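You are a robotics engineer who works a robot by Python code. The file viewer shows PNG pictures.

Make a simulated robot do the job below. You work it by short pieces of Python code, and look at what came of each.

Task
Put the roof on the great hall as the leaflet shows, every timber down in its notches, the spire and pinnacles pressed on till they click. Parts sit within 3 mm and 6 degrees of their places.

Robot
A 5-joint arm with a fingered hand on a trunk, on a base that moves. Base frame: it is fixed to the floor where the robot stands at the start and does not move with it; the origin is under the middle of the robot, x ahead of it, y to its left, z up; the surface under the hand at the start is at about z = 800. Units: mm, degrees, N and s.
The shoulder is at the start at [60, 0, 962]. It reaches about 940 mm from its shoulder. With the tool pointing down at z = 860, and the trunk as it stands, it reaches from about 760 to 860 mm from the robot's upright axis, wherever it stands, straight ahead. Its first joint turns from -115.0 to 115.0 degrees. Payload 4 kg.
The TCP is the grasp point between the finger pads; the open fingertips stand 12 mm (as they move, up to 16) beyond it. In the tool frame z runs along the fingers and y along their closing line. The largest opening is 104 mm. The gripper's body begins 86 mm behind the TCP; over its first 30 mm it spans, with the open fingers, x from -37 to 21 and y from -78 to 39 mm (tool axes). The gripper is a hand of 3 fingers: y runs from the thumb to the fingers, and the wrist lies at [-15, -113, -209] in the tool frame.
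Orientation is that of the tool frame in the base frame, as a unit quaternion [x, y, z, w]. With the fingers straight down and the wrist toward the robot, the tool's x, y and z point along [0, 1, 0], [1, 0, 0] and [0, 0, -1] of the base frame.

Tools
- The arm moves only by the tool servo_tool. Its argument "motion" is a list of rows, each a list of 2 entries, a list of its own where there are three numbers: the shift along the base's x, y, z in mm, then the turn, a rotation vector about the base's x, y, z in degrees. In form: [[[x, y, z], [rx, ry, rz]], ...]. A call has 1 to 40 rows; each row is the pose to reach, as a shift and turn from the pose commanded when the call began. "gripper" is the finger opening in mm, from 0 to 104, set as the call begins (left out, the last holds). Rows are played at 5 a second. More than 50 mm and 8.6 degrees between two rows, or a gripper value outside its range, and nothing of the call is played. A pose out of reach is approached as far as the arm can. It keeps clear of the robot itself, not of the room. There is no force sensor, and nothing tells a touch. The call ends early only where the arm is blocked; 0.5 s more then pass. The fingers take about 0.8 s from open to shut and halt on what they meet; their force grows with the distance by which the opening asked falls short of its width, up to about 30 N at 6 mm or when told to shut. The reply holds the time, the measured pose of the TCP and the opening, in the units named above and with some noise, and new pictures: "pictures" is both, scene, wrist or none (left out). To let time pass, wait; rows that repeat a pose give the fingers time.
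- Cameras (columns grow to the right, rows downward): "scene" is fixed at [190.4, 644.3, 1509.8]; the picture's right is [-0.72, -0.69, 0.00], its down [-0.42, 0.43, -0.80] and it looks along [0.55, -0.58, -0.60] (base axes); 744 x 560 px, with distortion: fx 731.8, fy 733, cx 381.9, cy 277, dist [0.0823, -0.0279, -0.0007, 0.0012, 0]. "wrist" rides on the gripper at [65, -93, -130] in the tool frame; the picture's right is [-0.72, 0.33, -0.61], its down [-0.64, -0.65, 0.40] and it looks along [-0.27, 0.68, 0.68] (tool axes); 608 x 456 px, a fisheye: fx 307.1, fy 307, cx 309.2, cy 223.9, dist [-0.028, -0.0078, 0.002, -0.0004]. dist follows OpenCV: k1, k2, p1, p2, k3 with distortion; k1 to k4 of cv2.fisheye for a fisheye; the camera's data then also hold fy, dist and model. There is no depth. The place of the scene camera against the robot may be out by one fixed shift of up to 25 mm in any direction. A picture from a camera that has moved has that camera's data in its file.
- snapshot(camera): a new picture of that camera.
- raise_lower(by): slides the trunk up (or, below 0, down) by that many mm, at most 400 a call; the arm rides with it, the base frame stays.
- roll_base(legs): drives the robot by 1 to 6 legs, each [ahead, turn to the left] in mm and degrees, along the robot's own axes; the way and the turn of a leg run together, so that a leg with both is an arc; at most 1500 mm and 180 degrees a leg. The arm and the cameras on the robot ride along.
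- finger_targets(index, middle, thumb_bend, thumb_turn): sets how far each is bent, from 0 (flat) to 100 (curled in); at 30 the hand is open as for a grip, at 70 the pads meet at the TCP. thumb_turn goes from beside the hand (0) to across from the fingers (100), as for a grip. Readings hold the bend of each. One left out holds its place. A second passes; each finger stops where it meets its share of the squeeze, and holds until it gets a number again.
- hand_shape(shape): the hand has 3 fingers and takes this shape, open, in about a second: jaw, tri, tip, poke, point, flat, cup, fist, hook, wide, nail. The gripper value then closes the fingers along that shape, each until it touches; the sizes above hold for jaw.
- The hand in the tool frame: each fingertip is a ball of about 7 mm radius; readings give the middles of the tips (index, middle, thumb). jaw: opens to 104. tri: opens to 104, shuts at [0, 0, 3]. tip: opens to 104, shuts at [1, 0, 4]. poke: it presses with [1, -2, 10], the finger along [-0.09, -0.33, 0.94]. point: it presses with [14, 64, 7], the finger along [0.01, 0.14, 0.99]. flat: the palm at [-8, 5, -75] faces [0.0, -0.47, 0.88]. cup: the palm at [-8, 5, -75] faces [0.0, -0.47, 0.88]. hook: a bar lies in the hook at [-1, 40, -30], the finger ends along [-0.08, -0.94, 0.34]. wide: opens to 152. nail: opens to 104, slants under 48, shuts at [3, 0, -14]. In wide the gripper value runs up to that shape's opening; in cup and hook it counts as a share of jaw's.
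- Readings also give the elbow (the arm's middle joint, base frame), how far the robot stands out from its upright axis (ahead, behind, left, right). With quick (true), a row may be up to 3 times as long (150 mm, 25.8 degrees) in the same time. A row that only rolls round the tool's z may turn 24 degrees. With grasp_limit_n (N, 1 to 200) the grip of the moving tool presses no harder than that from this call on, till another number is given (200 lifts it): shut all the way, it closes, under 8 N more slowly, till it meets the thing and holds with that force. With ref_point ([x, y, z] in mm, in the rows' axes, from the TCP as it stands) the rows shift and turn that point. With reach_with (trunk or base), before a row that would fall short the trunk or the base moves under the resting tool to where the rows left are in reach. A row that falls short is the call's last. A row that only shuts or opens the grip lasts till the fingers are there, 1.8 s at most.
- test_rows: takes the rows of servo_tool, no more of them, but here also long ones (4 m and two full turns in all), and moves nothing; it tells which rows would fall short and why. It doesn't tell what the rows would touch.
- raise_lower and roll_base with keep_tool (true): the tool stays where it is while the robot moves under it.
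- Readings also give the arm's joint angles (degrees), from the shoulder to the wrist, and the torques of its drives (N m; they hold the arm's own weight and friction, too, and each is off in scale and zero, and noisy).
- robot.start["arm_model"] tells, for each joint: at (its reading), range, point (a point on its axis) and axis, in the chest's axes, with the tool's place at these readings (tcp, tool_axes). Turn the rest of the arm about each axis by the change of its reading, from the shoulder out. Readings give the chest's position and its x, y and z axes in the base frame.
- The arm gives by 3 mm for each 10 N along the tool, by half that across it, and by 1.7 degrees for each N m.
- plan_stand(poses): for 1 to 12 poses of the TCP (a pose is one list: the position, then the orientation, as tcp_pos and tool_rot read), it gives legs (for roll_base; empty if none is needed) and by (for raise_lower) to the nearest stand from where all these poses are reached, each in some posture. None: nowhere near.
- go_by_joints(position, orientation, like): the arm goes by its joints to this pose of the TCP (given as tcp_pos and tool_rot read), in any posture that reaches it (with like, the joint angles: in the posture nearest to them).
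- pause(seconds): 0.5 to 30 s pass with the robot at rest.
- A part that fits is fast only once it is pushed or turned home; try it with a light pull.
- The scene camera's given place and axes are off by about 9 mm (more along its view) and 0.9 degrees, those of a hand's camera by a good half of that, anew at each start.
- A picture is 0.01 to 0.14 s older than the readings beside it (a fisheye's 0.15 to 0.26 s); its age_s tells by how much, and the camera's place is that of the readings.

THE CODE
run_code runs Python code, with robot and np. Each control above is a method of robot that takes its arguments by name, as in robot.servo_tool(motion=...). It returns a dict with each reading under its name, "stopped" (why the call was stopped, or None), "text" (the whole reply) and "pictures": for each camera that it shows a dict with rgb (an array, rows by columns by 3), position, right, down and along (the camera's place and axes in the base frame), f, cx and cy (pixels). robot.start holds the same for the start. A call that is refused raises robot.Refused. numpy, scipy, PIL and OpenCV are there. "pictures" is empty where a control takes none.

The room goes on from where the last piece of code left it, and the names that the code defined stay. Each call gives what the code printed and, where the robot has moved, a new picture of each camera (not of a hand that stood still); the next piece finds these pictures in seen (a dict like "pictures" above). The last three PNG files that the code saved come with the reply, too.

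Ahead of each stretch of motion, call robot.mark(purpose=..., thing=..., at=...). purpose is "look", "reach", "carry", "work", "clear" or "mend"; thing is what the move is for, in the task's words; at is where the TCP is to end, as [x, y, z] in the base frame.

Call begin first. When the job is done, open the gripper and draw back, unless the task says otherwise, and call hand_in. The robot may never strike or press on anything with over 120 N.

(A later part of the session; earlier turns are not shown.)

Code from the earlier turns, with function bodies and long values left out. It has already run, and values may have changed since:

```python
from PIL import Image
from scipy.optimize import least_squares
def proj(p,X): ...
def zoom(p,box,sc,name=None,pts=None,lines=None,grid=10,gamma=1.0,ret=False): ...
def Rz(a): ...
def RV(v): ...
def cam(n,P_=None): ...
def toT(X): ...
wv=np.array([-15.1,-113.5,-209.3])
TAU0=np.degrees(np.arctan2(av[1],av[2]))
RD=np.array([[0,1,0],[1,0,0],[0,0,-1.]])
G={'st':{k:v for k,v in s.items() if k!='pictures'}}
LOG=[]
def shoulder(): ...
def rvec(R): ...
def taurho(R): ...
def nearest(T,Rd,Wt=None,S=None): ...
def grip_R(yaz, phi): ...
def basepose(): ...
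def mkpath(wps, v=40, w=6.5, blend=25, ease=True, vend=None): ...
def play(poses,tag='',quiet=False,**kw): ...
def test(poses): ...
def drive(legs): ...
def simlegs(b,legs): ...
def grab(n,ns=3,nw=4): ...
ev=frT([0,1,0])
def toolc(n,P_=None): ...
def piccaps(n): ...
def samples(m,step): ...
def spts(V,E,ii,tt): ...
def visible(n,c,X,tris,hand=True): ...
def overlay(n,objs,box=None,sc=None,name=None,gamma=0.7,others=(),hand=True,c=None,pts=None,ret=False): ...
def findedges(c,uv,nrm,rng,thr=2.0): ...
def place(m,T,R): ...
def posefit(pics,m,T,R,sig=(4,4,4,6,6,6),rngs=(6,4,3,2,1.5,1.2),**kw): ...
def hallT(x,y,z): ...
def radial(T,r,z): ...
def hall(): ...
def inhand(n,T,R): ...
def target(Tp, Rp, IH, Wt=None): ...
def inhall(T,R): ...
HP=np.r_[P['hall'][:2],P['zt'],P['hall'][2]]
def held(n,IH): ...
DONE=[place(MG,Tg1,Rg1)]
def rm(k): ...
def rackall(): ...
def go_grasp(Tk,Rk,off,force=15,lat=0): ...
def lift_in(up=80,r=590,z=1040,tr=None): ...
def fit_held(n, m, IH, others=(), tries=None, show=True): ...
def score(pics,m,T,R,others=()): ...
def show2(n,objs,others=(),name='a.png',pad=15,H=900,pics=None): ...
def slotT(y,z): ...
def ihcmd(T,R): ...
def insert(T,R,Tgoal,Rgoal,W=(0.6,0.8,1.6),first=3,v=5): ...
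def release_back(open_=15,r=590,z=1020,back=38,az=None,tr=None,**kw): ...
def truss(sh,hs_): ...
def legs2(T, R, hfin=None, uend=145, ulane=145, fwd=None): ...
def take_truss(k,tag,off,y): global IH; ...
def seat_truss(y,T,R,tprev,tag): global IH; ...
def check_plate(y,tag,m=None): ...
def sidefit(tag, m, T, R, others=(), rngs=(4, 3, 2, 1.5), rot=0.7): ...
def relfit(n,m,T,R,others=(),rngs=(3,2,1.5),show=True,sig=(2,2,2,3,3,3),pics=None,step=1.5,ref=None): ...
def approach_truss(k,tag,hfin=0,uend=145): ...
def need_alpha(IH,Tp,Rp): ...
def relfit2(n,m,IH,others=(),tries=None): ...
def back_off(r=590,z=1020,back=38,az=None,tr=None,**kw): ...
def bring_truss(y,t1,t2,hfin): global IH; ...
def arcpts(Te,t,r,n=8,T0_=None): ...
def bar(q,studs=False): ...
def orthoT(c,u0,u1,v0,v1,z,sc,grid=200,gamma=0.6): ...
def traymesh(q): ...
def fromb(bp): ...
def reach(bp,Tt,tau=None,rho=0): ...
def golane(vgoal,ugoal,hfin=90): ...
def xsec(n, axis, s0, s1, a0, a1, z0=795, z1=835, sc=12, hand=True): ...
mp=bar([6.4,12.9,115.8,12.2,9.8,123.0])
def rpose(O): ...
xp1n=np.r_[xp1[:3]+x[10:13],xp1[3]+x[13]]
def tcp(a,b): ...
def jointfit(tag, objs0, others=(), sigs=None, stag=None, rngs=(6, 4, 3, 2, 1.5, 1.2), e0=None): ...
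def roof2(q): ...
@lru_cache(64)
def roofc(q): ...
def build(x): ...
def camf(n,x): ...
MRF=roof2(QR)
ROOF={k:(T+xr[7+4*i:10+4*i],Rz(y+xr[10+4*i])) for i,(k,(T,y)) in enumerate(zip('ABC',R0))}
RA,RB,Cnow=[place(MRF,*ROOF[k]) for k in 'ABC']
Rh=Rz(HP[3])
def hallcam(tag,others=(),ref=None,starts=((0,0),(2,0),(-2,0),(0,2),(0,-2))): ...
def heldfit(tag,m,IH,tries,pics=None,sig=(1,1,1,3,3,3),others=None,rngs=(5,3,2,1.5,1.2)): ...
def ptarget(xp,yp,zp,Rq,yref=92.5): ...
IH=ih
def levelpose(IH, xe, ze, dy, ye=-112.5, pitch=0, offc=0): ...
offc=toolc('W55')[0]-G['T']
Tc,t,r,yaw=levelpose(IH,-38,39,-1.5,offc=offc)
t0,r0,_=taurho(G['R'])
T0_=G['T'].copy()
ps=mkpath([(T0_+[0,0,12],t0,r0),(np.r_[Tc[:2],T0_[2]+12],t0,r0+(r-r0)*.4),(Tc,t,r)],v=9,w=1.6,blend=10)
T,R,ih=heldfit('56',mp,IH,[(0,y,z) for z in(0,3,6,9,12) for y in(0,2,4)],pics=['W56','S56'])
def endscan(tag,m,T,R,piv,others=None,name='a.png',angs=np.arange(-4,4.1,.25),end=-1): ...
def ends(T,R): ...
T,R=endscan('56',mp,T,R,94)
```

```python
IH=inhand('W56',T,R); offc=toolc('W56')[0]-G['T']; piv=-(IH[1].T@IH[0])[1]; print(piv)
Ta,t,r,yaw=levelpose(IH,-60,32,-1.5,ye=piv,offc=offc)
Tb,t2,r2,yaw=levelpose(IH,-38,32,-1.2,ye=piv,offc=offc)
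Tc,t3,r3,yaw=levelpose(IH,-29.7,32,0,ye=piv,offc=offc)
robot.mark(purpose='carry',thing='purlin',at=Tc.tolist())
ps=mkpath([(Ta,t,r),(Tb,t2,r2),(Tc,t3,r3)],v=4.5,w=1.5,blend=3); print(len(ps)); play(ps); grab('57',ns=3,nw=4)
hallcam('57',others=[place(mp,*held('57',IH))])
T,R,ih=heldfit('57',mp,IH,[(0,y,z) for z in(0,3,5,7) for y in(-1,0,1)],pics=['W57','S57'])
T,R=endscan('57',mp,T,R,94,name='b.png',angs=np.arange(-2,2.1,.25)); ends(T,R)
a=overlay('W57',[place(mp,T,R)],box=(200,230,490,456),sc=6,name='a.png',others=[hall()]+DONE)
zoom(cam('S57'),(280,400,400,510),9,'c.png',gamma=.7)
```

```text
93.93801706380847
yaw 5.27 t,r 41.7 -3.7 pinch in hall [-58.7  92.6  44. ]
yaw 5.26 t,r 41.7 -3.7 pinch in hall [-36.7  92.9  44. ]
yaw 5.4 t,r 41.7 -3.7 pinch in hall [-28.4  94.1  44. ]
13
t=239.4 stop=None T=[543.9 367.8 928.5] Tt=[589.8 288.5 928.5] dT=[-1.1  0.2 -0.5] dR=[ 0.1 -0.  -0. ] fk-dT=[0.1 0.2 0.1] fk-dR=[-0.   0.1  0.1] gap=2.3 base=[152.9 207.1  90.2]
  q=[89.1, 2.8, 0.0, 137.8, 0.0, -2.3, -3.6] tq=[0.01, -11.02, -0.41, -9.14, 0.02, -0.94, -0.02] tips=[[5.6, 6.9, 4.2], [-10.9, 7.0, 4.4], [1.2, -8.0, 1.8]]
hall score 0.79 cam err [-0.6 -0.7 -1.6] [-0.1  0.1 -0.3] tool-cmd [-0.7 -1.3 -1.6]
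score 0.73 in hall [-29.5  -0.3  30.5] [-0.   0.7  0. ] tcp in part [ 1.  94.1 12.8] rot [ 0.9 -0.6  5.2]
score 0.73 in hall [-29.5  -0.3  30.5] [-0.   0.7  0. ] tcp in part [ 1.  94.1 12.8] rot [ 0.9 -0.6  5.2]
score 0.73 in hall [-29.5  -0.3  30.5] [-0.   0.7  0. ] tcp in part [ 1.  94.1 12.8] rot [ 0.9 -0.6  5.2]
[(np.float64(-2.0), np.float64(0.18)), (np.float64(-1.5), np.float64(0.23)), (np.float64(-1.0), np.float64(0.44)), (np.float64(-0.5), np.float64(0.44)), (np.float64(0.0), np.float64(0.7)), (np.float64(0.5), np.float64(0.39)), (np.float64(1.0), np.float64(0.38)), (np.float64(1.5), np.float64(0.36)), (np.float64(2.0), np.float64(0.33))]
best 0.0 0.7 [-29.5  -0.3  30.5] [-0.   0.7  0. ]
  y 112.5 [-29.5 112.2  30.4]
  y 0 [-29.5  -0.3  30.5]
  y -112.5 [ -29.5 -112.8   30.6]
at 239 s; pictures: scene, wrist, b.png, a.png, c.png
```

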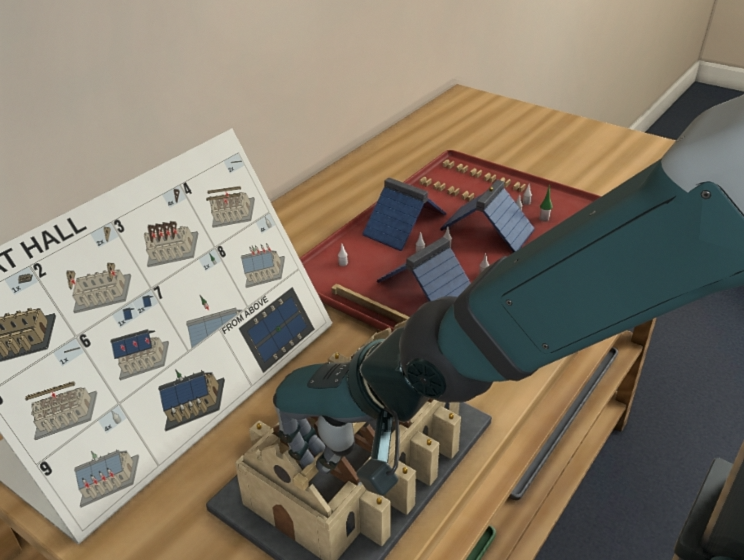

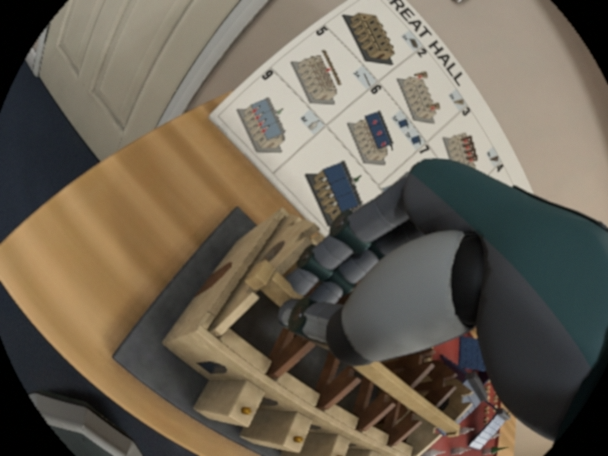

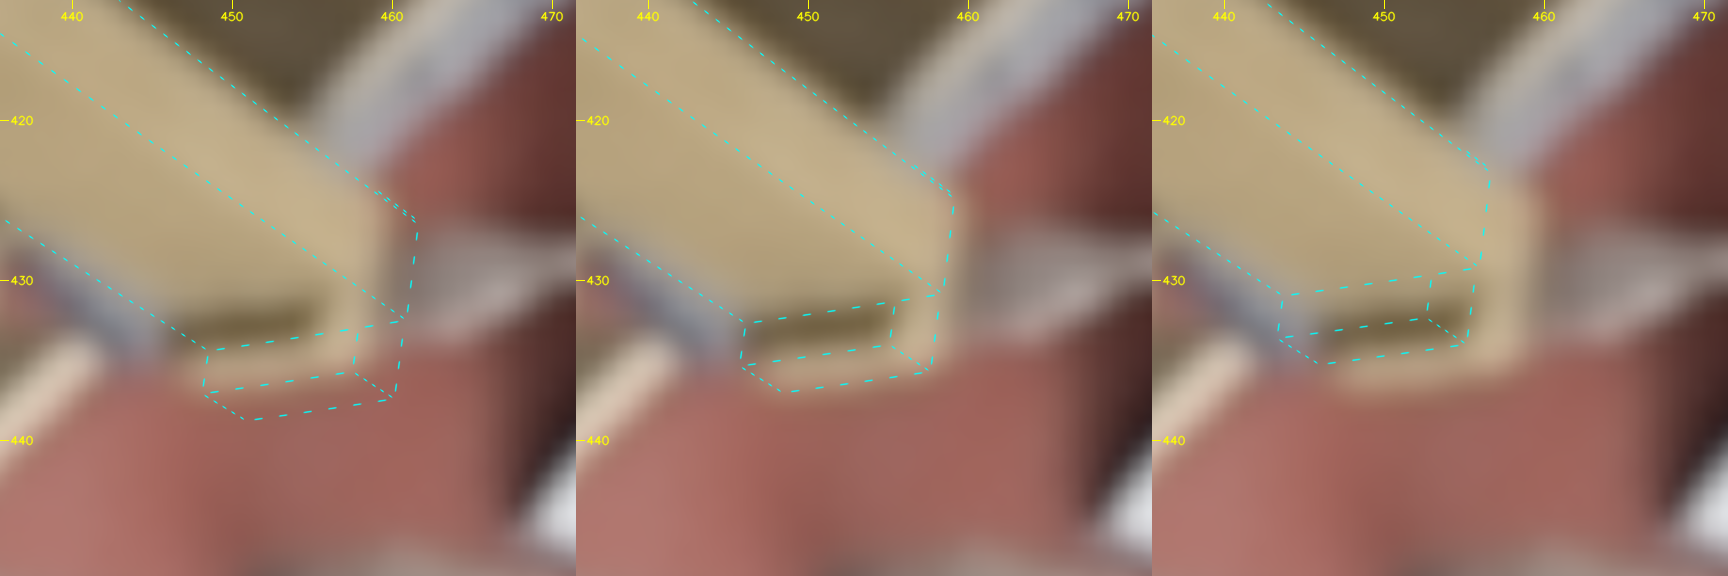

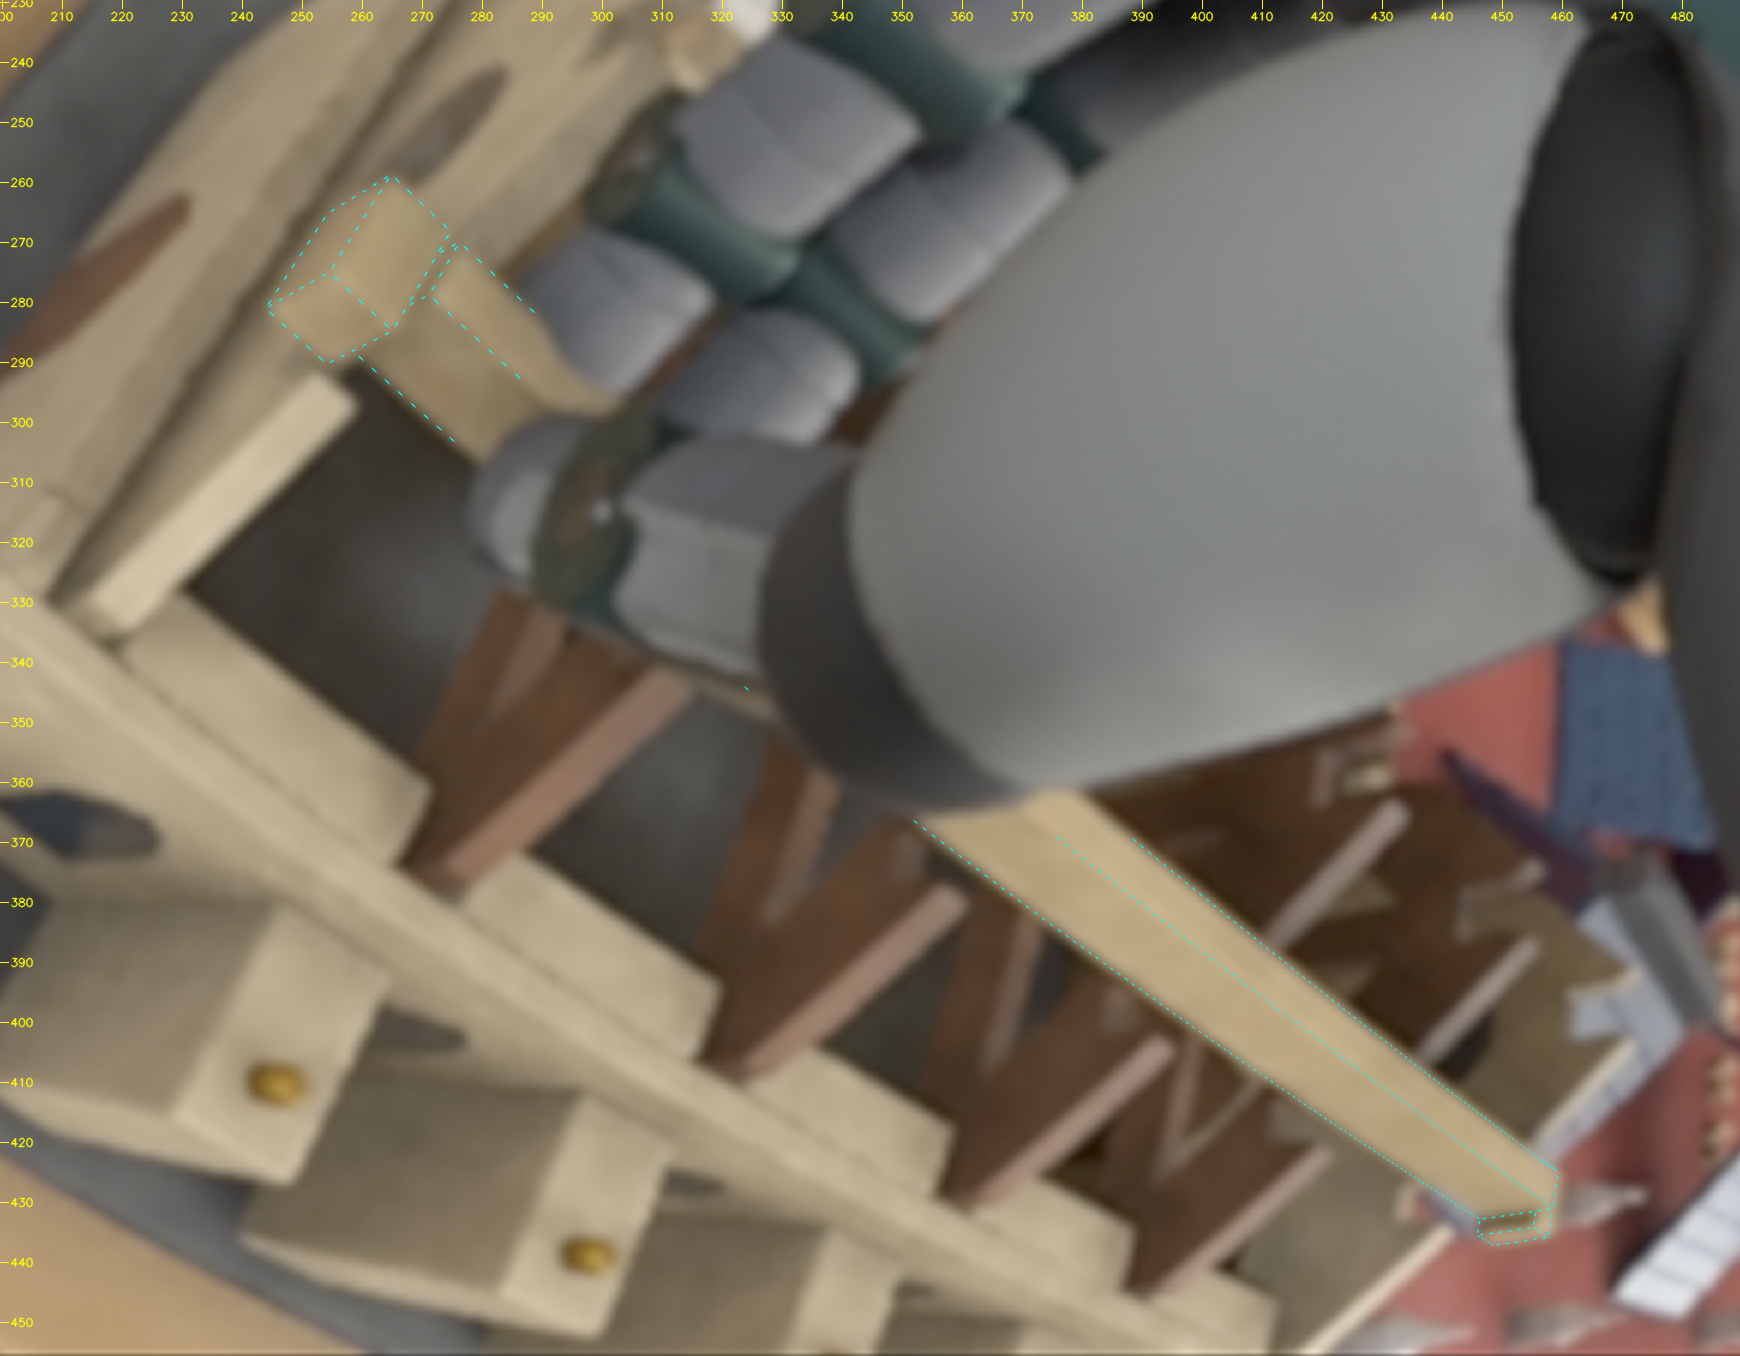

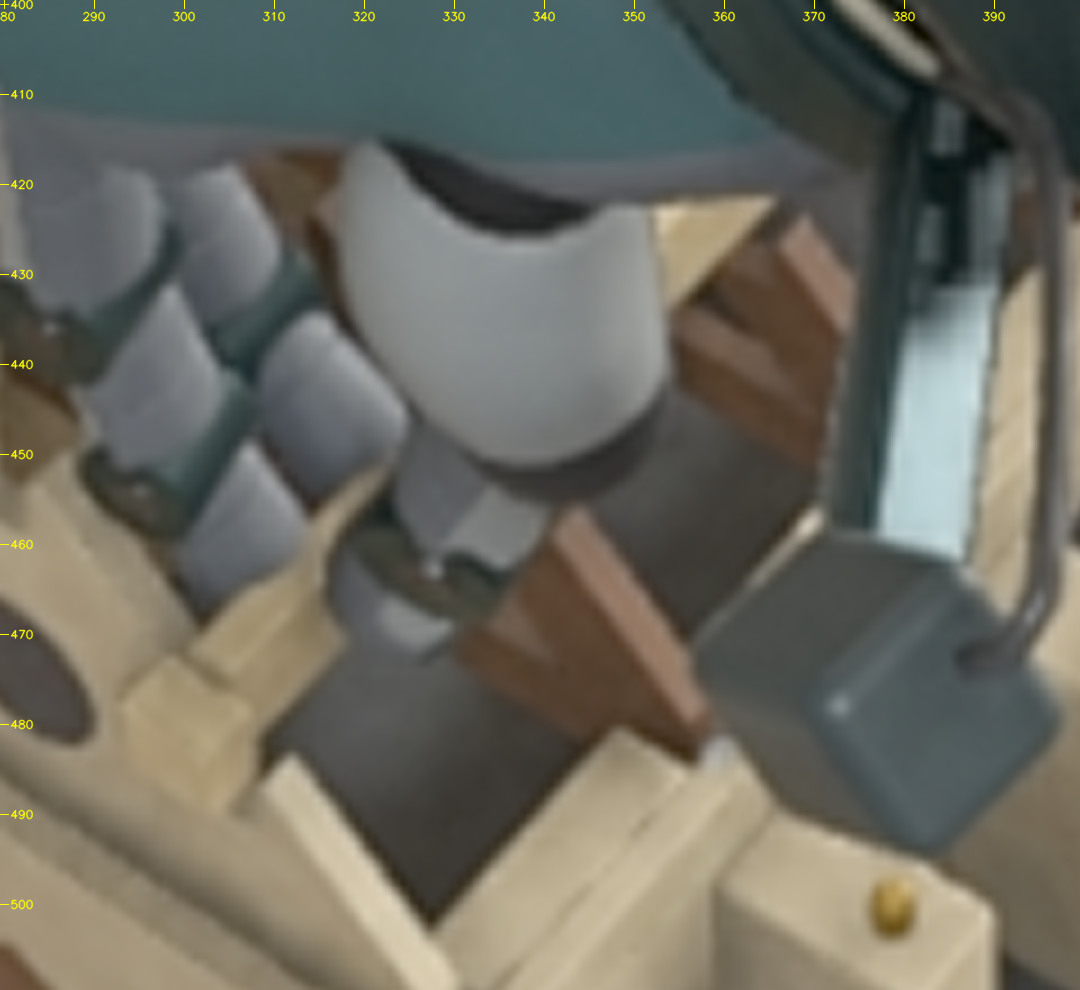

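```python
t,r,_=taurho(G['R']); T0_=G['T'].copy(); hx=Rh[:,0]
robot.mark(purpose='carry',thing='purlin',at=(T0_-[0,0,12]).tolist())
ps=mkpath([(T0_-[0,0,5]-hx*.2,t,r+.4),(T0_-[0,0,12]-hx*.3,t,r+1.5)],v=3,w=1,blend=2); play(ps); grab('58',ns=3,nw=4)
IH=inhand('W57',T,R)
hallcam('58',others=[place(mp,*held('58',IH))])
T,R,ih=heldfit('58',mp,IH,[(0,y,z) for z in(-1,0) for y in(-3,-2,-1,0,1)],pics=['W58','S58'])
T,R=endscan('58',mp,T,R,94,name='b.png',angs=np.arange(-2,2.1,.25)); ends(T,R)
a=overlay('W58',[place(mp,T,R)],box=(200,230,490,456),sc=6,name='a.png',others=[hall()]+DONE)
```

```text
t=241.1 stop=None T=[544.6 368.9 918. ] Tt=[590.6 289.5 918. ] dT=[-0.2  1.4  1. ] dR=[ 0.  -0.   0.1] fk-dT=[-0.7 -0.8 -1.2] fk-dR=[-0. -0.  0.] gap=2.3 base=[152.9 207.1  90.2]
  q=[89.2, 4.5, 0.0, 138.5, 0.0, -4.8, -2.2] tq=[0.19, -10.0, -0.39, -8.23, 0.02, -0.85, 0.01] tips=[[5.6, 6.9, 4.2], [-10.9, 7.0, 4.4], [1.2, -8.0, 1.8]]
hall score 0.78 cam err [ 0.4 -1.2 -2.2] [ 0.1  0.  -0.2] tool-cmd [-0.3 -1.1 -0.9]
score 0.75 in hall [-29.8   0.1  19.3] [ 0.  -0.  -0.2] tcp in part [ 1.4 93.9 12.4] rot [-0.6 -0.9 -0.8]
score 0.75 in hall [-29.8   0.1  19.3] [ 0.  -0.  -0.2] tcp in part [ 1.4 93.9 12.4] rot [-0.6 -0.9 -0.8]
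score 0.75 in hall [-29.8   0.1  19.3] [ 0.  -0.  -0.2] tcp in part [ 1.4 93.9 12.5] rot [-0.6 -0.9 -0.8]
[(np.float64(-2.0), np.float64(0.2)), (np.float64(-1.5), np.float64(0.19)), (np.float64(-1.0), np.float64(0.3)), (np.float64(-0.5), np.float64(0.28)), (np.float64(0.0), np.float64(0.61)), (np.float64(0.5), np.float64(0.32)), (np.float64(1.0), np.float64(0.64)), (np.float64(1.5), np.float64(0.3)), (np.float64(2.0), np.float64(0.3))]
best 1.0 0.64 [-28.8   0.2  18. ] [ 0.8 -0.   0.5]
  y 112.5 [-29.7 112.7  19.7]
  y 0 [-28.8   0.2  18. ]
  y -112.5 [ -27.9 -112.3   16.4]
at 241 s; pictures: scene, wrist, b.png, a.png
```

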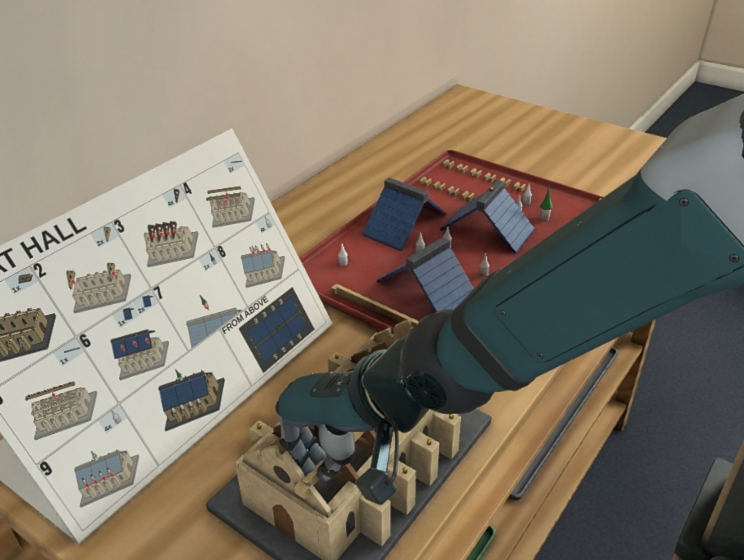

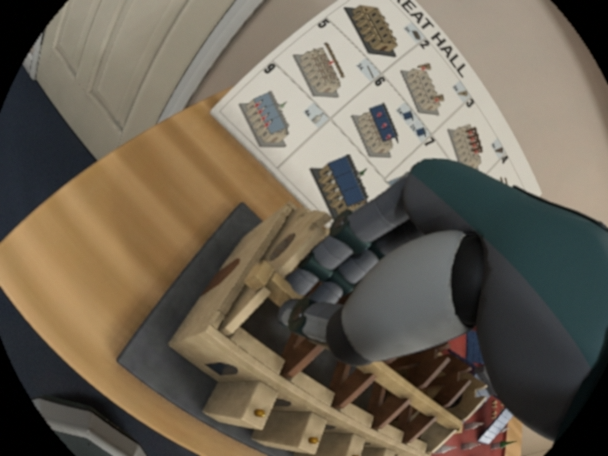

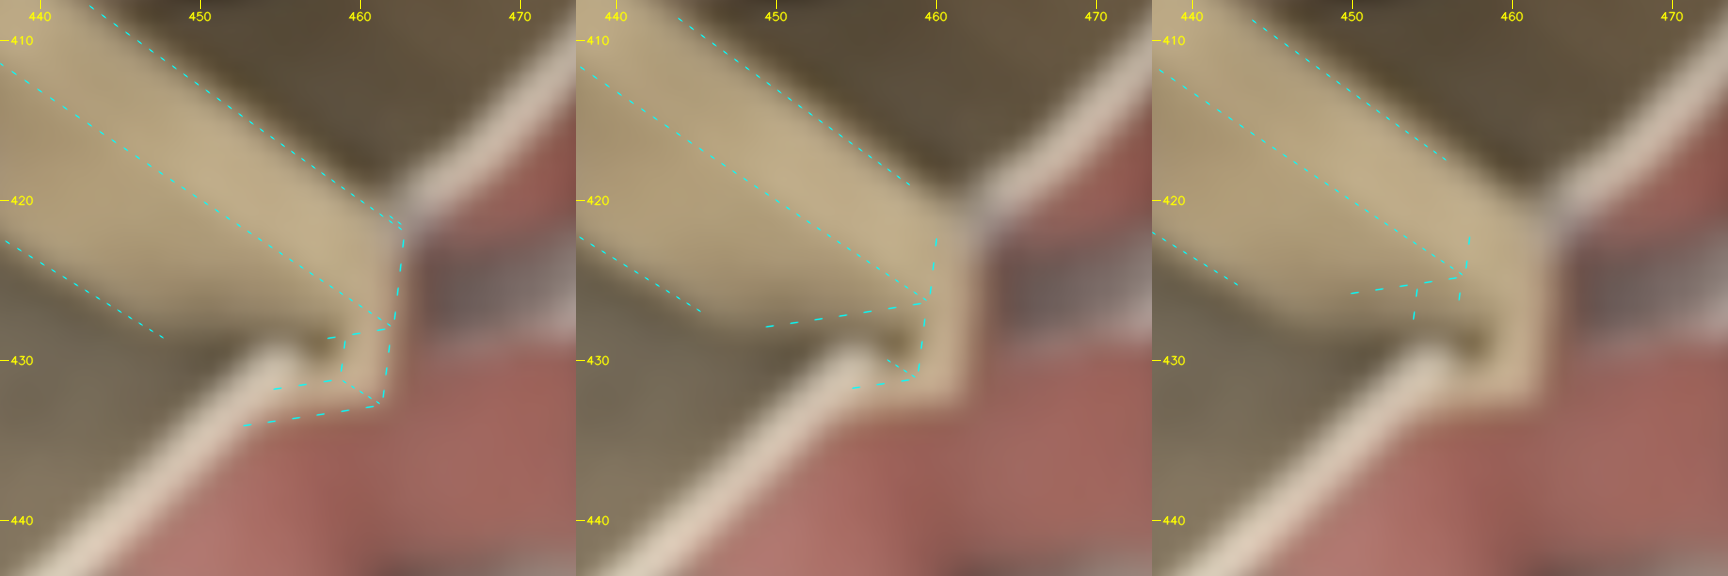

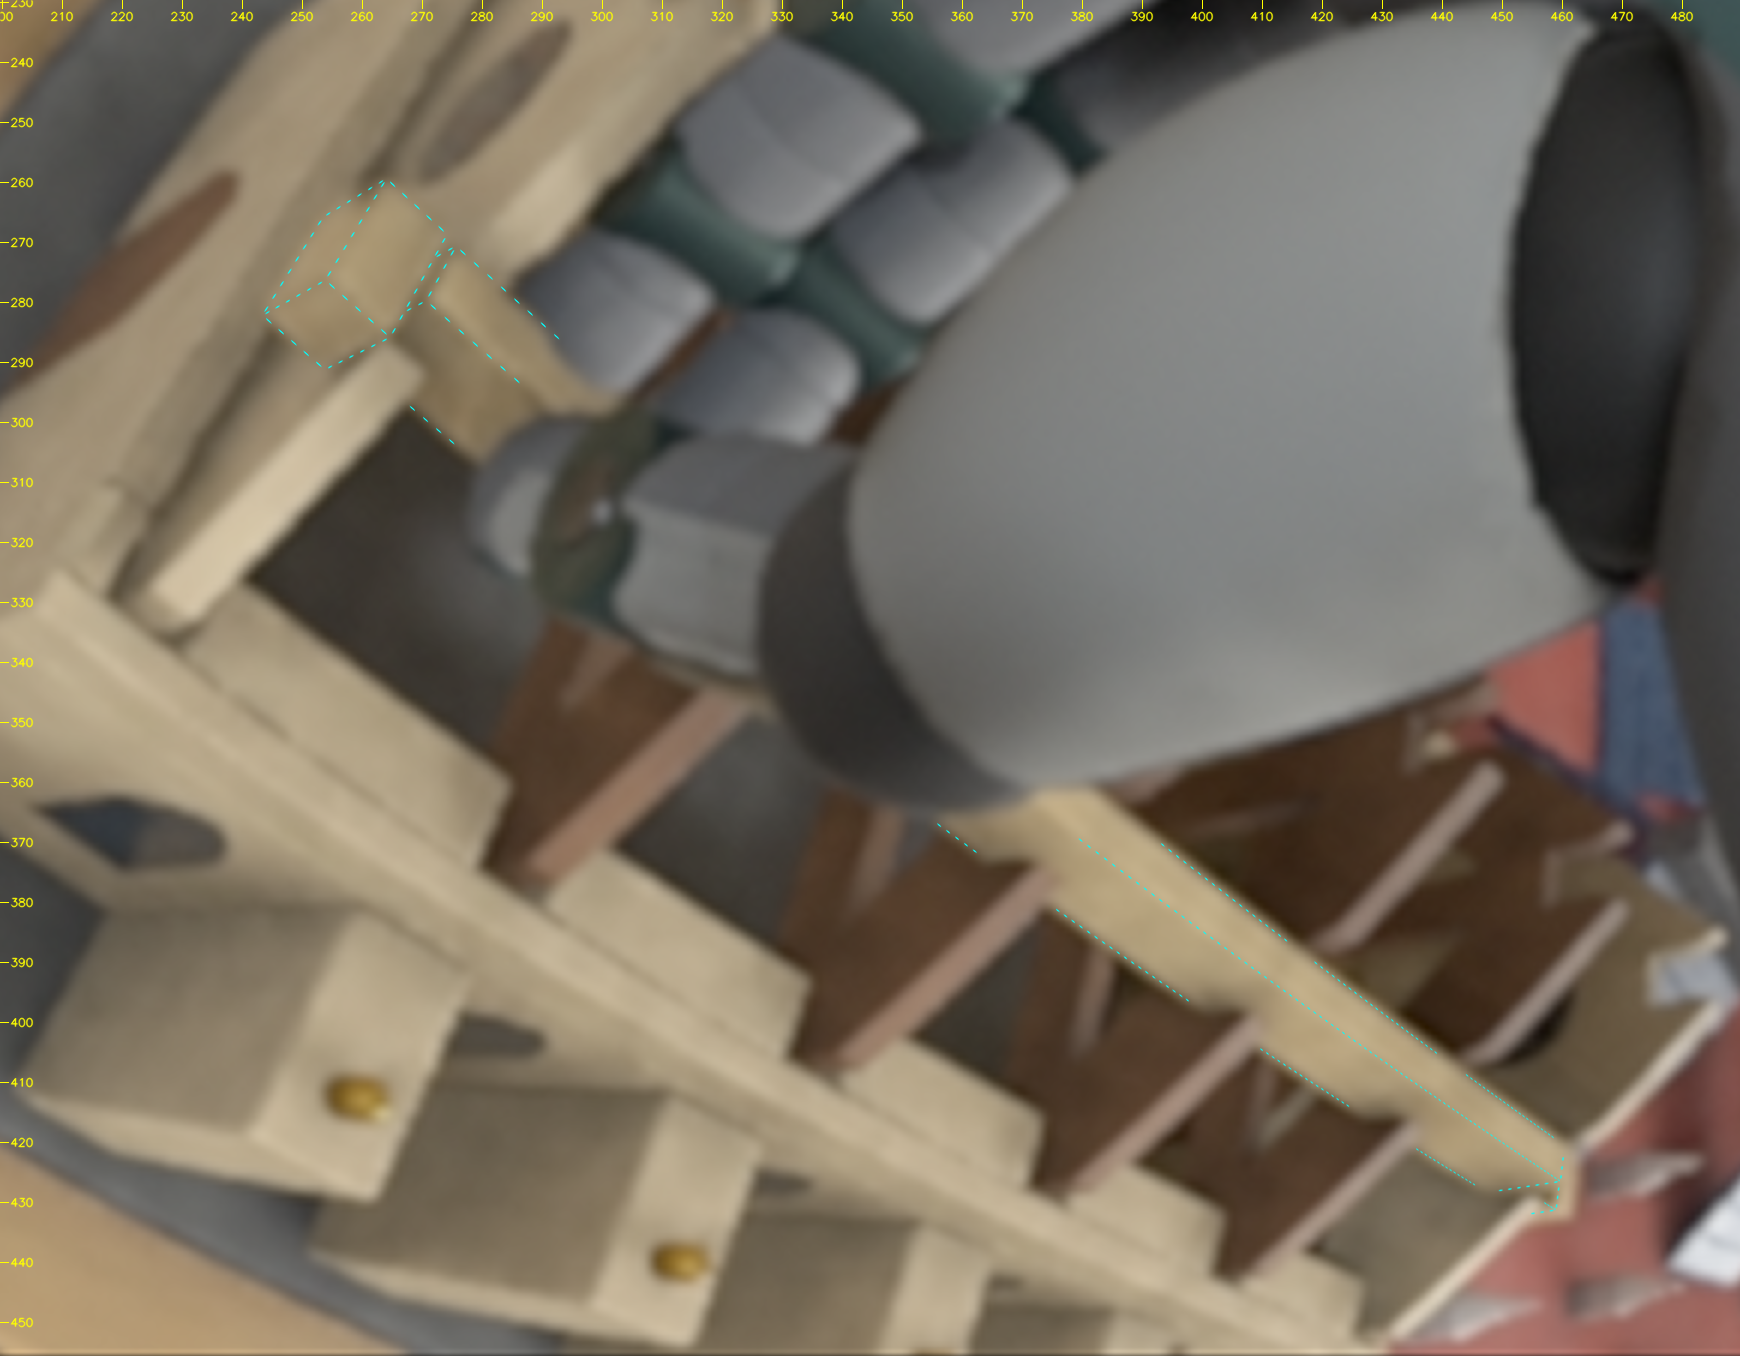

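```python
def release_up(open_=14,up=95,dr=15,**kw):
    t,r,_=taurho(G['R']); T0_=G['T'].copy(); zt=G['R'][:,2]; rr=np.linalg.norm((T0_-shoulder())[:2]); Te=radial(T0_,rr+dr,T0_[2]+up)
    robot.mark(purpose='clear',thing=G['thing'],at=Te.tolist())
    ps=[(T0_,G['R'])]*2+mkpath([(T0_-zt*35,t,r),(Te,TAU0,0)],v=30,blend=20)
    return play(ps,gripper=open_,**kw)
release_up(13,100)
b=basepose(); Tp1,Rp1=xp1n[:3],Rz(xp1n[3]); Tg=Tp1+[0,0,12.4]; Rg=grip_R(xp1n[3]-180,0); Tg=Tg+Rg[:,0]*2.5
print(toT(Tg),toT(Tg+Rg@wv))
ush=toT(Tg+Rg@wv)[0]-655*np.tan(np.radians(xp1n[3]-98)); HF=-75
goal=np.array([ush-60*np.cos(np.radians(HF)),791.])
def mk(x): return [[x[0],0],[369*np.pi/2,-b[2]],[x[1],0],[22.,HF]]
o=least_squares(lambda x:simlegs(b,mk(x))[:2]-goal,[230,150]); L=mk(o.x); print(L,simlegs(b,L),[simlegs(b,L[:k]) for k in(1,2,3)])
```

```text
t=243.5 stop=None T=[ 558.4  370.3 1017.4] Tt=[ 604.5  289.  1017.4] dT=[-1.1 -0.   0.4] dR=[-0.2  0.1  0.4] fk-dT=[-0.2 -0.4 -0.4] fk-dR=[ 0.1 -0.1 -0.2] gap=13.4 base=[152.9 207.1  90.2]
  q=[89.4, -3.3, 0.0, 125.3, 0.0, 21.0, -0.3] tq=[0.76, -9.55, -0.33, -10.15, 0.04, -0.7, -0.05] tips=[[6.0, 13.2, 4.6], [-12.0, 13.7, 3.1], [0.5, -13.9, 2.8]]
[719.5 -37.4 818.7] [ 704.    76.1 1028. ]
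[[np.float64(226.79388334680309), 0], [579.6238445873169, np.float64(-90.22733731455227)], [np.float64(149.6797248552769), 0], [22.0, -75]] [686. 791. -75.] [array([152. , 433.9,  90.2]), array([520.1, 803.5,   0. ]), array([669.8, 803.5,   0. ])]
at 244 s; pictures: scene, wrist
```

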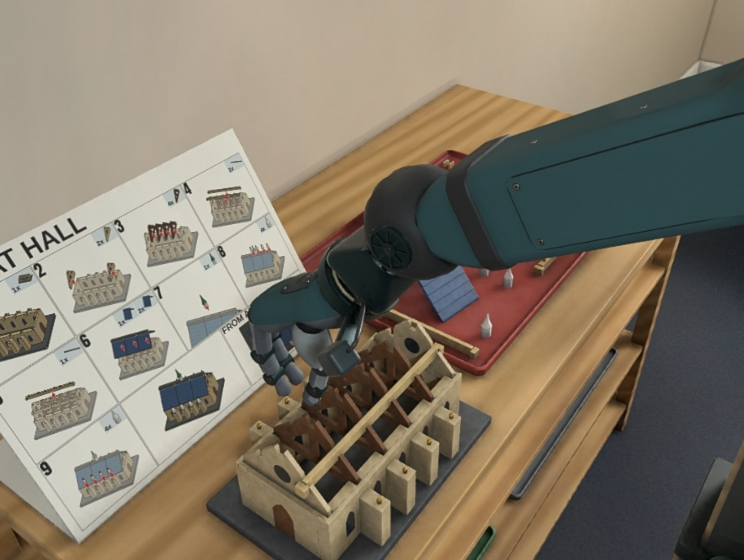

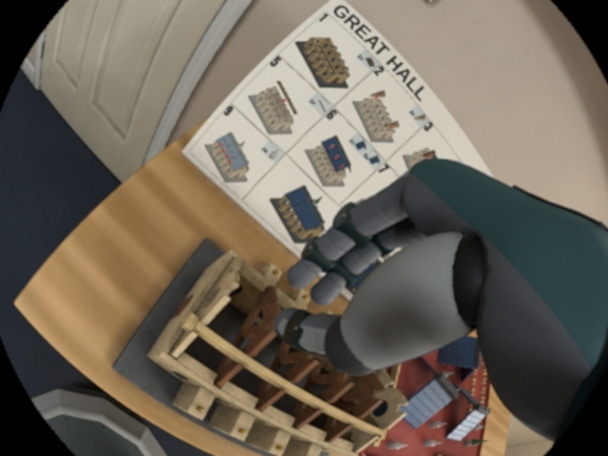

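```python
grab('59',ns=3,nw=4); hallcam('59',others=[place(mp,hallT(-30,0,18.2),Rh)])
T,R=posefit(['W59','S59'],mp,hallT(-30,0,18.2),Rh,sig=(1,1,1.5,1,2,1),rngs=(3,2,1.5),others=[hall()]+DONE,step=1.5); print('near purlin',*inhall(T,R)); DONE.append(place(mp,T,R))
robot.mark(purpose='reach',thing='purlin',at=Tg.tolist())
drive(L)
print(need_alpha((np.zeros(3),np.eye(3)),Tg,Rg))
```

```text
hall score 0.73 cam err [-1.8  0.1 -4.2] [-0.  -0.2 -0. ] tool-cmd [-2.1 -1.  -4. ]
fit [0.24, 0.36, 1.22, -0.11, 0.4, -0.11] +- [0.12, 0.14, 0.22, 0.11, 0.34, 0.05] n {'W59': 514, 'S59': 527} mad 0.1
near purlin [-29.7   0.3  19.4] [-0.1  0.4 -0.1]
t=253.2 stop=None T=[ 194.9  628.1 1015.8] Tt=[ 280.4  594.9 1015.8] dT=[0. 0. 0.] dR=[-0.1  0.1  0.1] fk-dT=[-0.4 -0.6  0.2] fk-dR=[ 0.1 -0.1 -0.1] gap=13.4 base=[694.2 790.8 -74.7]
  q=[89.4, -3.2, 0.0, 125.4, 0.0, 20.9, 0.2] tq=[0.55, -10.21, -0.31, -10.02, 0.04, -0.78, -0.01] tips=[[6.0, 13.2, 4.6], [-12.0, 13.7, 3.1], [0.5, -13.9, 2.8]]
(np.float64(-89.78725861650102), np.float64(-90.52390615725804), np.float64(656.8421502857168))
at 253 s; pictures: scene, wrist
```

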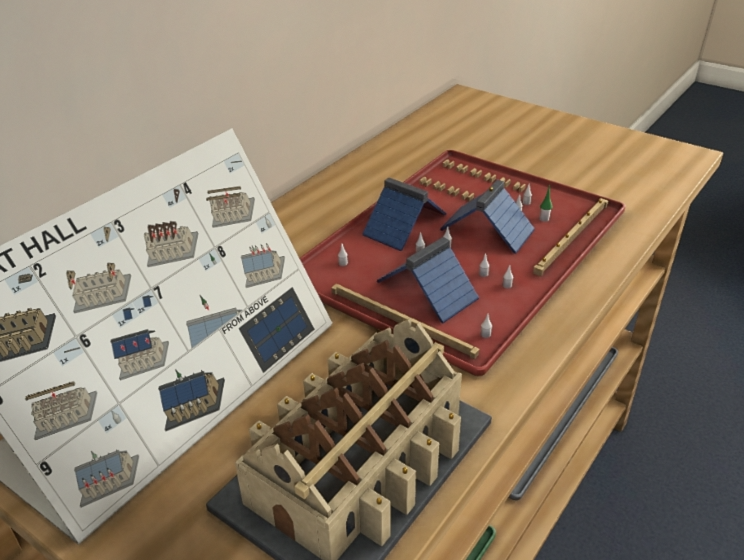

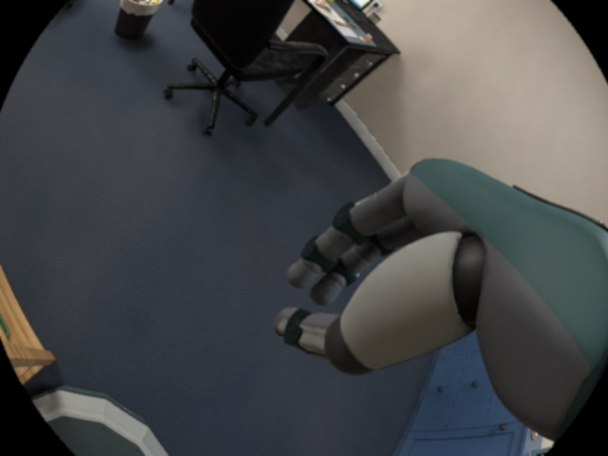

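```python
grab('60',ns=5,nw=0)
Th=Tg+[0,0,40]+ev*3; t,r,e=nearest(Th,Rg,np.diag([2,2,1])); print(t,r,e)
mid=radial(Th,640,1000)
ps=mkpath(arcpts(mid,TAU0,0)+[(Th+[0,0,55]+ev*20,t,r),(Th,t,r)],v=44,blend=50); print(len(ps)); q=test(ps)
robot.mark(purpose='reach',thing='purlin',at=Th.tolist())
if 'every row' in q['text']:
    play(ps); grab('61',ns=3,nw=4)
    ps=jointfit('61',[(mp,Tp1,Rp1),(MRF,*ROOF['A'])],others=[RB,Cnow,hall()]+DONE,sigs=[(2,2,.7,.1,.1,1),(1,1,.7,.1,.1,1)],stag='60')
    overlay('W61',[place(mp,*ps[0]),place(MRF,*ps[1])],box=(0,60,608,456),sc=2.6,name='a.png')
```

```text
36.996698699428386 -0.24607438340592785 [-0.   0.1 -0.4]
22
every row is in reach
fingertips at the last pose, as now bent (base frame): [[725.0, 53.0, 855.0], [708.0, 50.0, 855.0], [715.0, 79.0, 856.0]]
t=258.0 stop=None T=[717.   65.1 859.8] Tt=[719.1 -35.3 859.8] dT=[-0.3 -1.   1.1] dR=[ 0.  -0.   0.1] fk-dT=[ 0.8 -0.1 -0.8] fk-dR=[-0.   0.1  0. ] gap=13.5 base=[694.2 790.7 -74.7]
  q=[15.7, 60.8, 0.0, 52.6, 0.0, 29.6, -0.4] tq=[0.11, -27.16, -0.34, -10.58, 0.04, -0.71, 0.0] tips=[[6.0, 13.2, 4.6], [-12.0, 13.7, 3.1], [0.5, -13.9, 2.8]]
cam err [-1.8  0.6  1. ] [-0.2 -0.1 -0.1] tool-cmd [-1.4 -0.7  0.6]
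  part [716.  -36.5 807.1] [ 0.1 -0.  90.1] moved [-1.   0.8  0.8] score 0.85 0.93
  part [ 726.1 -119.6  805.5] [  0.1   0.  -10. ] moved [ 0.8 -1.4 -1.1] score 0.7 0.8
at 258 s; pictures: scene, wrist, a.png
```

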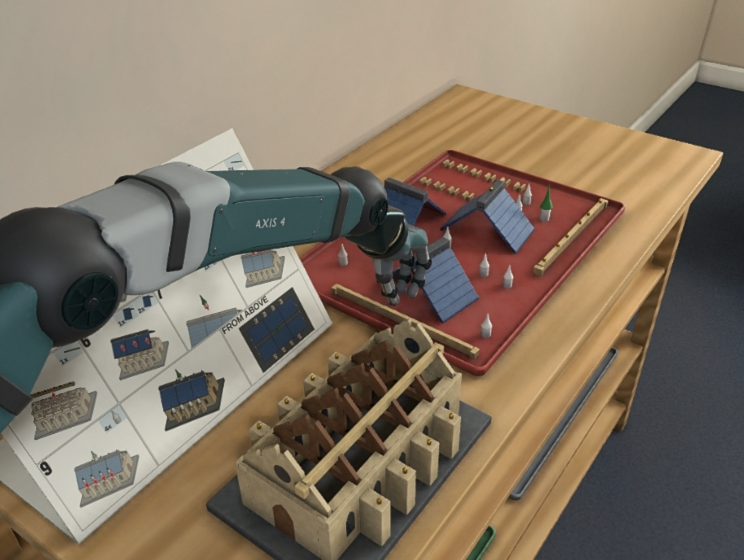

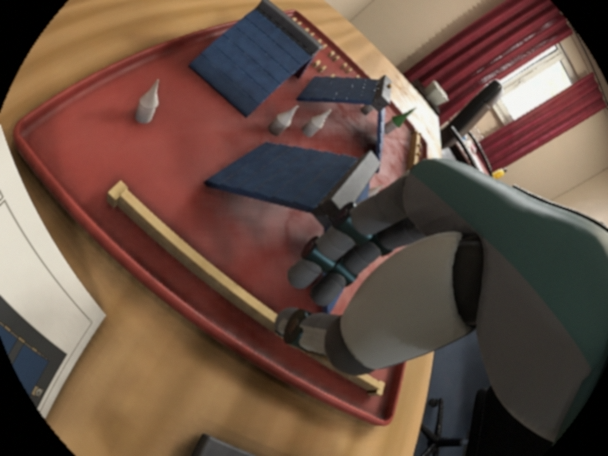

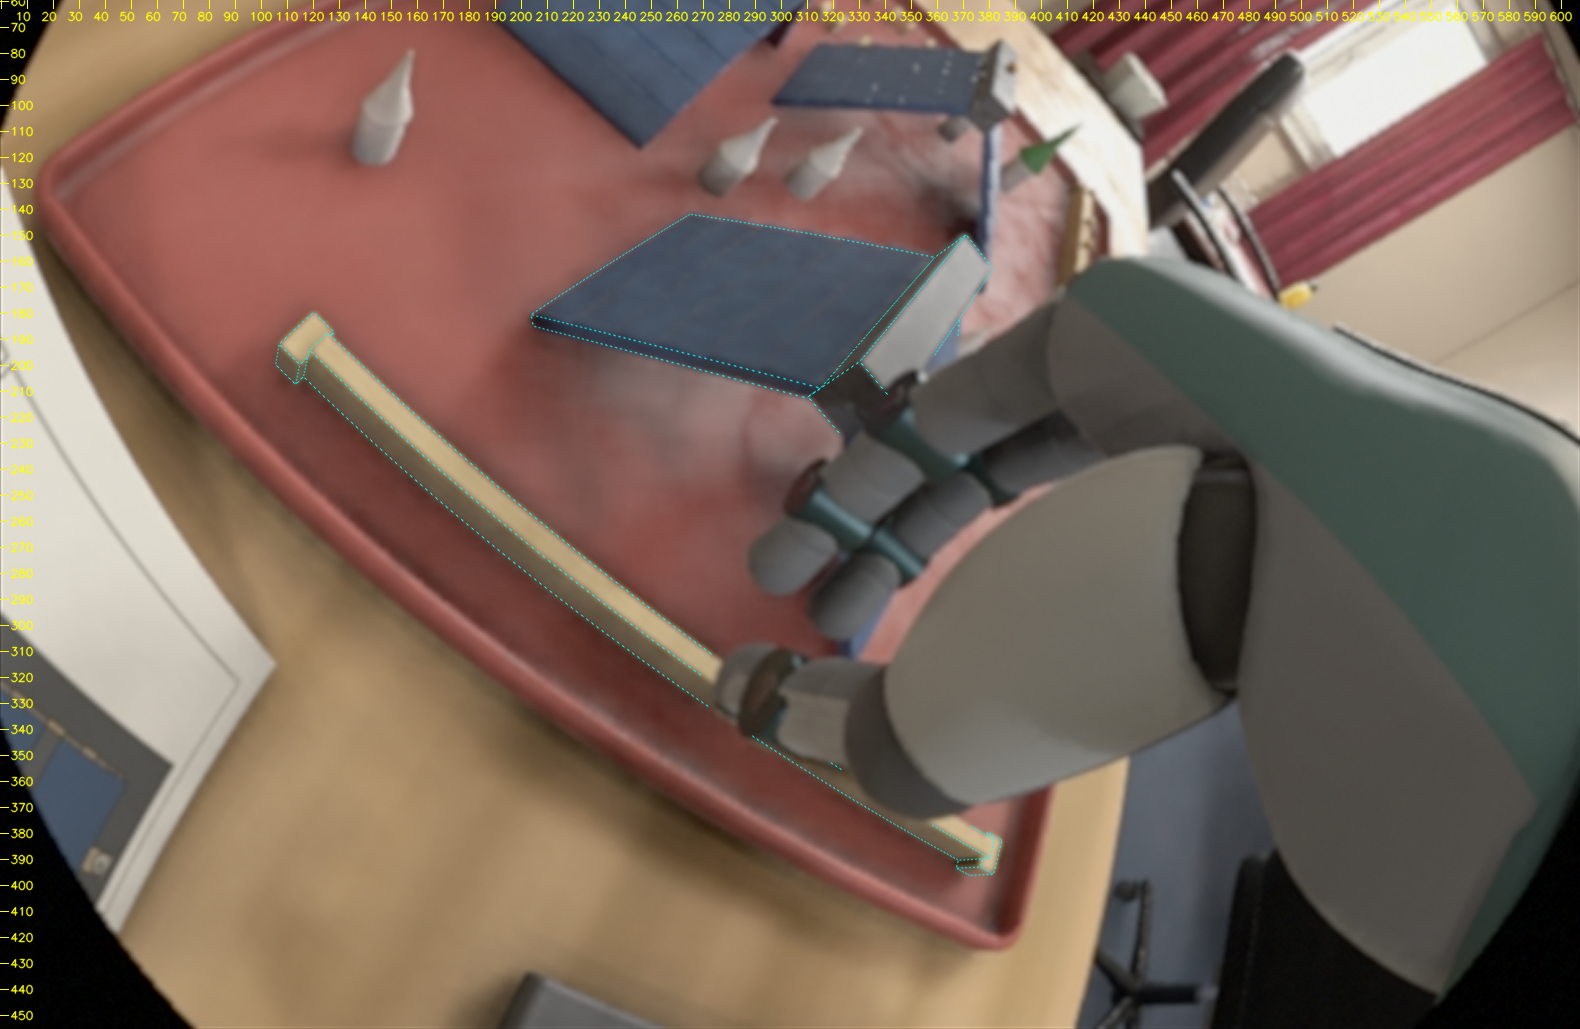

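```python
T1,R1=ps[0]; ROOF['A']=ps[1]; RA=place(MRF,*ROOF['A'])
Tt,Rt=toolc('W61'); off=Tt-G['T']
caps=piccaps('W61'); print([((Rt.T@(a-Tt)).round(0).tolist(),(Rt.T@(b_-Tt)).round(0).tolist(),r_) for a,b_,r_ in caps])
Rk=G['R']; Tk=T1+[0,0,12.0]+Rk[:,0]*2+Rk[:,1]*1.0
def capdist(caps,O,dT=0,step=1):
    m,V=O; ii,tt=samples(m,step); X=spts(V,m.E,ii,tt); out=[]
    for a,b_,r_ in caps:
        a=a+dT; b_=b_+dT; d=b_-a; s=np.clip((X-a)@d/(d@d),0,1); out.append(round(float(np.linalg.norm(X-a-s[:,None]*d,axis=1).min()-r_),1))
    return out
print(capdist(caps,RA,Tk-Tt),capdist(caps,RA,Tk-Tt+[0,0,20]))
```

```text
[([6.0, 13.0, 5.0], [7.0, 20.0, -14.0], 8), ([7.0, 20.0, -14.0], [8.0, 28.0, -39.0], 10.5), ([8.0, 28.0, -39.0], [10.0, 27.0, -80.0], 11), ([-12.0, 14.0, 3.0], [-13.0, 21.0, -16.0], 8), ([-13.0, 21.0, -16.0], [-14.0, 28.0, -41.0], 10.5), ([-14.0, 28.0, -41.0], [-14.0, 27.0, -86.0], 11), ([0.0, -14.0, 3.0], [1.0, -20.0, -19.0], 9), ([1.0, -20.0, -19.0], [0.0, -26.0, -52.0], 11), ([0.0, -26.0, -52.0], [3.0, -32.0, -105.0], 18), ([-3.0, 22.0, -92.0], [-12.0, -70.0, -150.0], 30), ([-15.0, -70.0, -152.0], [-15.0, -113.0, -209.0], 46)]
[19.6, 3.4, 2.8, 9.3, 2.6, 3.6, 48.7, 48.5, 49.4, 7.4, 99.2] [13.2, 3.6, 3.1, 10.6, 8.1, 15.7, 45.0, 48.5, 51.2, 24.5, 112.3]
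at 258 s; pictures: none, as the robot has not moved
```

```python
Tc=Tk-off-Rk[:,1]*0.5; t,r,_=taurho(G['R'])
robot.mark(purpose='reach',thing='purlin',at=Tc.tolist())
play(mkpath([(Tc+[0,0,22]-Rk[:,1]*1,t,r),(Tc,t,r)],v=13,blend=8),gripper=11.5)
play([(G['T'],G['R'])],gripper=0,grasp_limit_n=18); grab('62',ns=3,nw=4)
ps=jointfit('62',[(mp,T1,R1),(MRF,*ROOF['A'])],others=[RB,Cnow,hall()]+DONE,sigs=[(3,3,.5,2,.3,2),(.5,.5,.5,.1,.1,.5)])
T,R=ps[0]; R=R@Rz(180) if (R[:,0]@G['R'][:,1])<0 else R
IH=inhand('W62',T,R); print('tcp in part',-IH[1].T@IH[0],rvec(IH[1]@RD))
overlay('W62',[place(mp,T,R),place(MRF,*ps[1])],box=(0,60,608,456),sc=2.6,name='a.png')
```

```text
t=259.3 stop=None T=[717.1  62.5 818.7] Tt=[718.8 -37.9 818.7] dT=[-0.3 -1.6  0.2] dR=[0.  0.1 0. ] fk-dT=[-0.4  0.6  0.3] fk-dR=[-0.  0.  0.] gap=13.4 base=[694.2 790.6 -74.7]
  q=[15.8, 64.6, 0.0, 52.0, 0.0, 26.4, -0.4] tq=[-0.02, -27.85, -0.3, -10.15, 0.03, -0.84, 0.05] tips=[[6.0, 13.2, 4.6], [-12.1, 12.2, 4.3], [0.5, -13.9, 2.8]]
t=260.3 stop=None T=[717.4  62.5 819. ] Tt=[719.1 -38.  819. ] dT=[ 0.  -1.6  0.5] dR=[-0.   0.2  0.1] fk-dT=[-0.6  0.6 -0. ] fk-dR=[-0.  -0.1 -0.1] gap=3.3 base=[694.3 790.6 -74.7]
  q=[15.8, 64.6, 0.0, 52.0, 0.0, 26.4, -0.4] tq=[0.72, -27.28, -0.28, -10.36, 0.0, -0.86, 0.0] tips=[[6.0, 5.7, 3.6], [-10.2, 7.1, 4.4], [-0.1, -10.4, 2.7]]
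cam err [-0.  -1.7 -0.9] [0.1 0.1 0. ] tool-cmd [-0.3 -3.   0.5]
  part [717.2 -36.2 806. ] [ 1.1 -1.4 90.1] moved [ 1.2  0.4 -1. ] score 0.82 0.91
  part [ 724.7 -121.2  807.8] [ 0.1  0.  -8.3] moved [-1.3 -1.6  2.3] score 0.17 0.33
tcp in part [ 2.8  1.9 13. ] [ 1.4  0.4 -0.2]
at 260 s; pictures: scene, wrist, a.png
```

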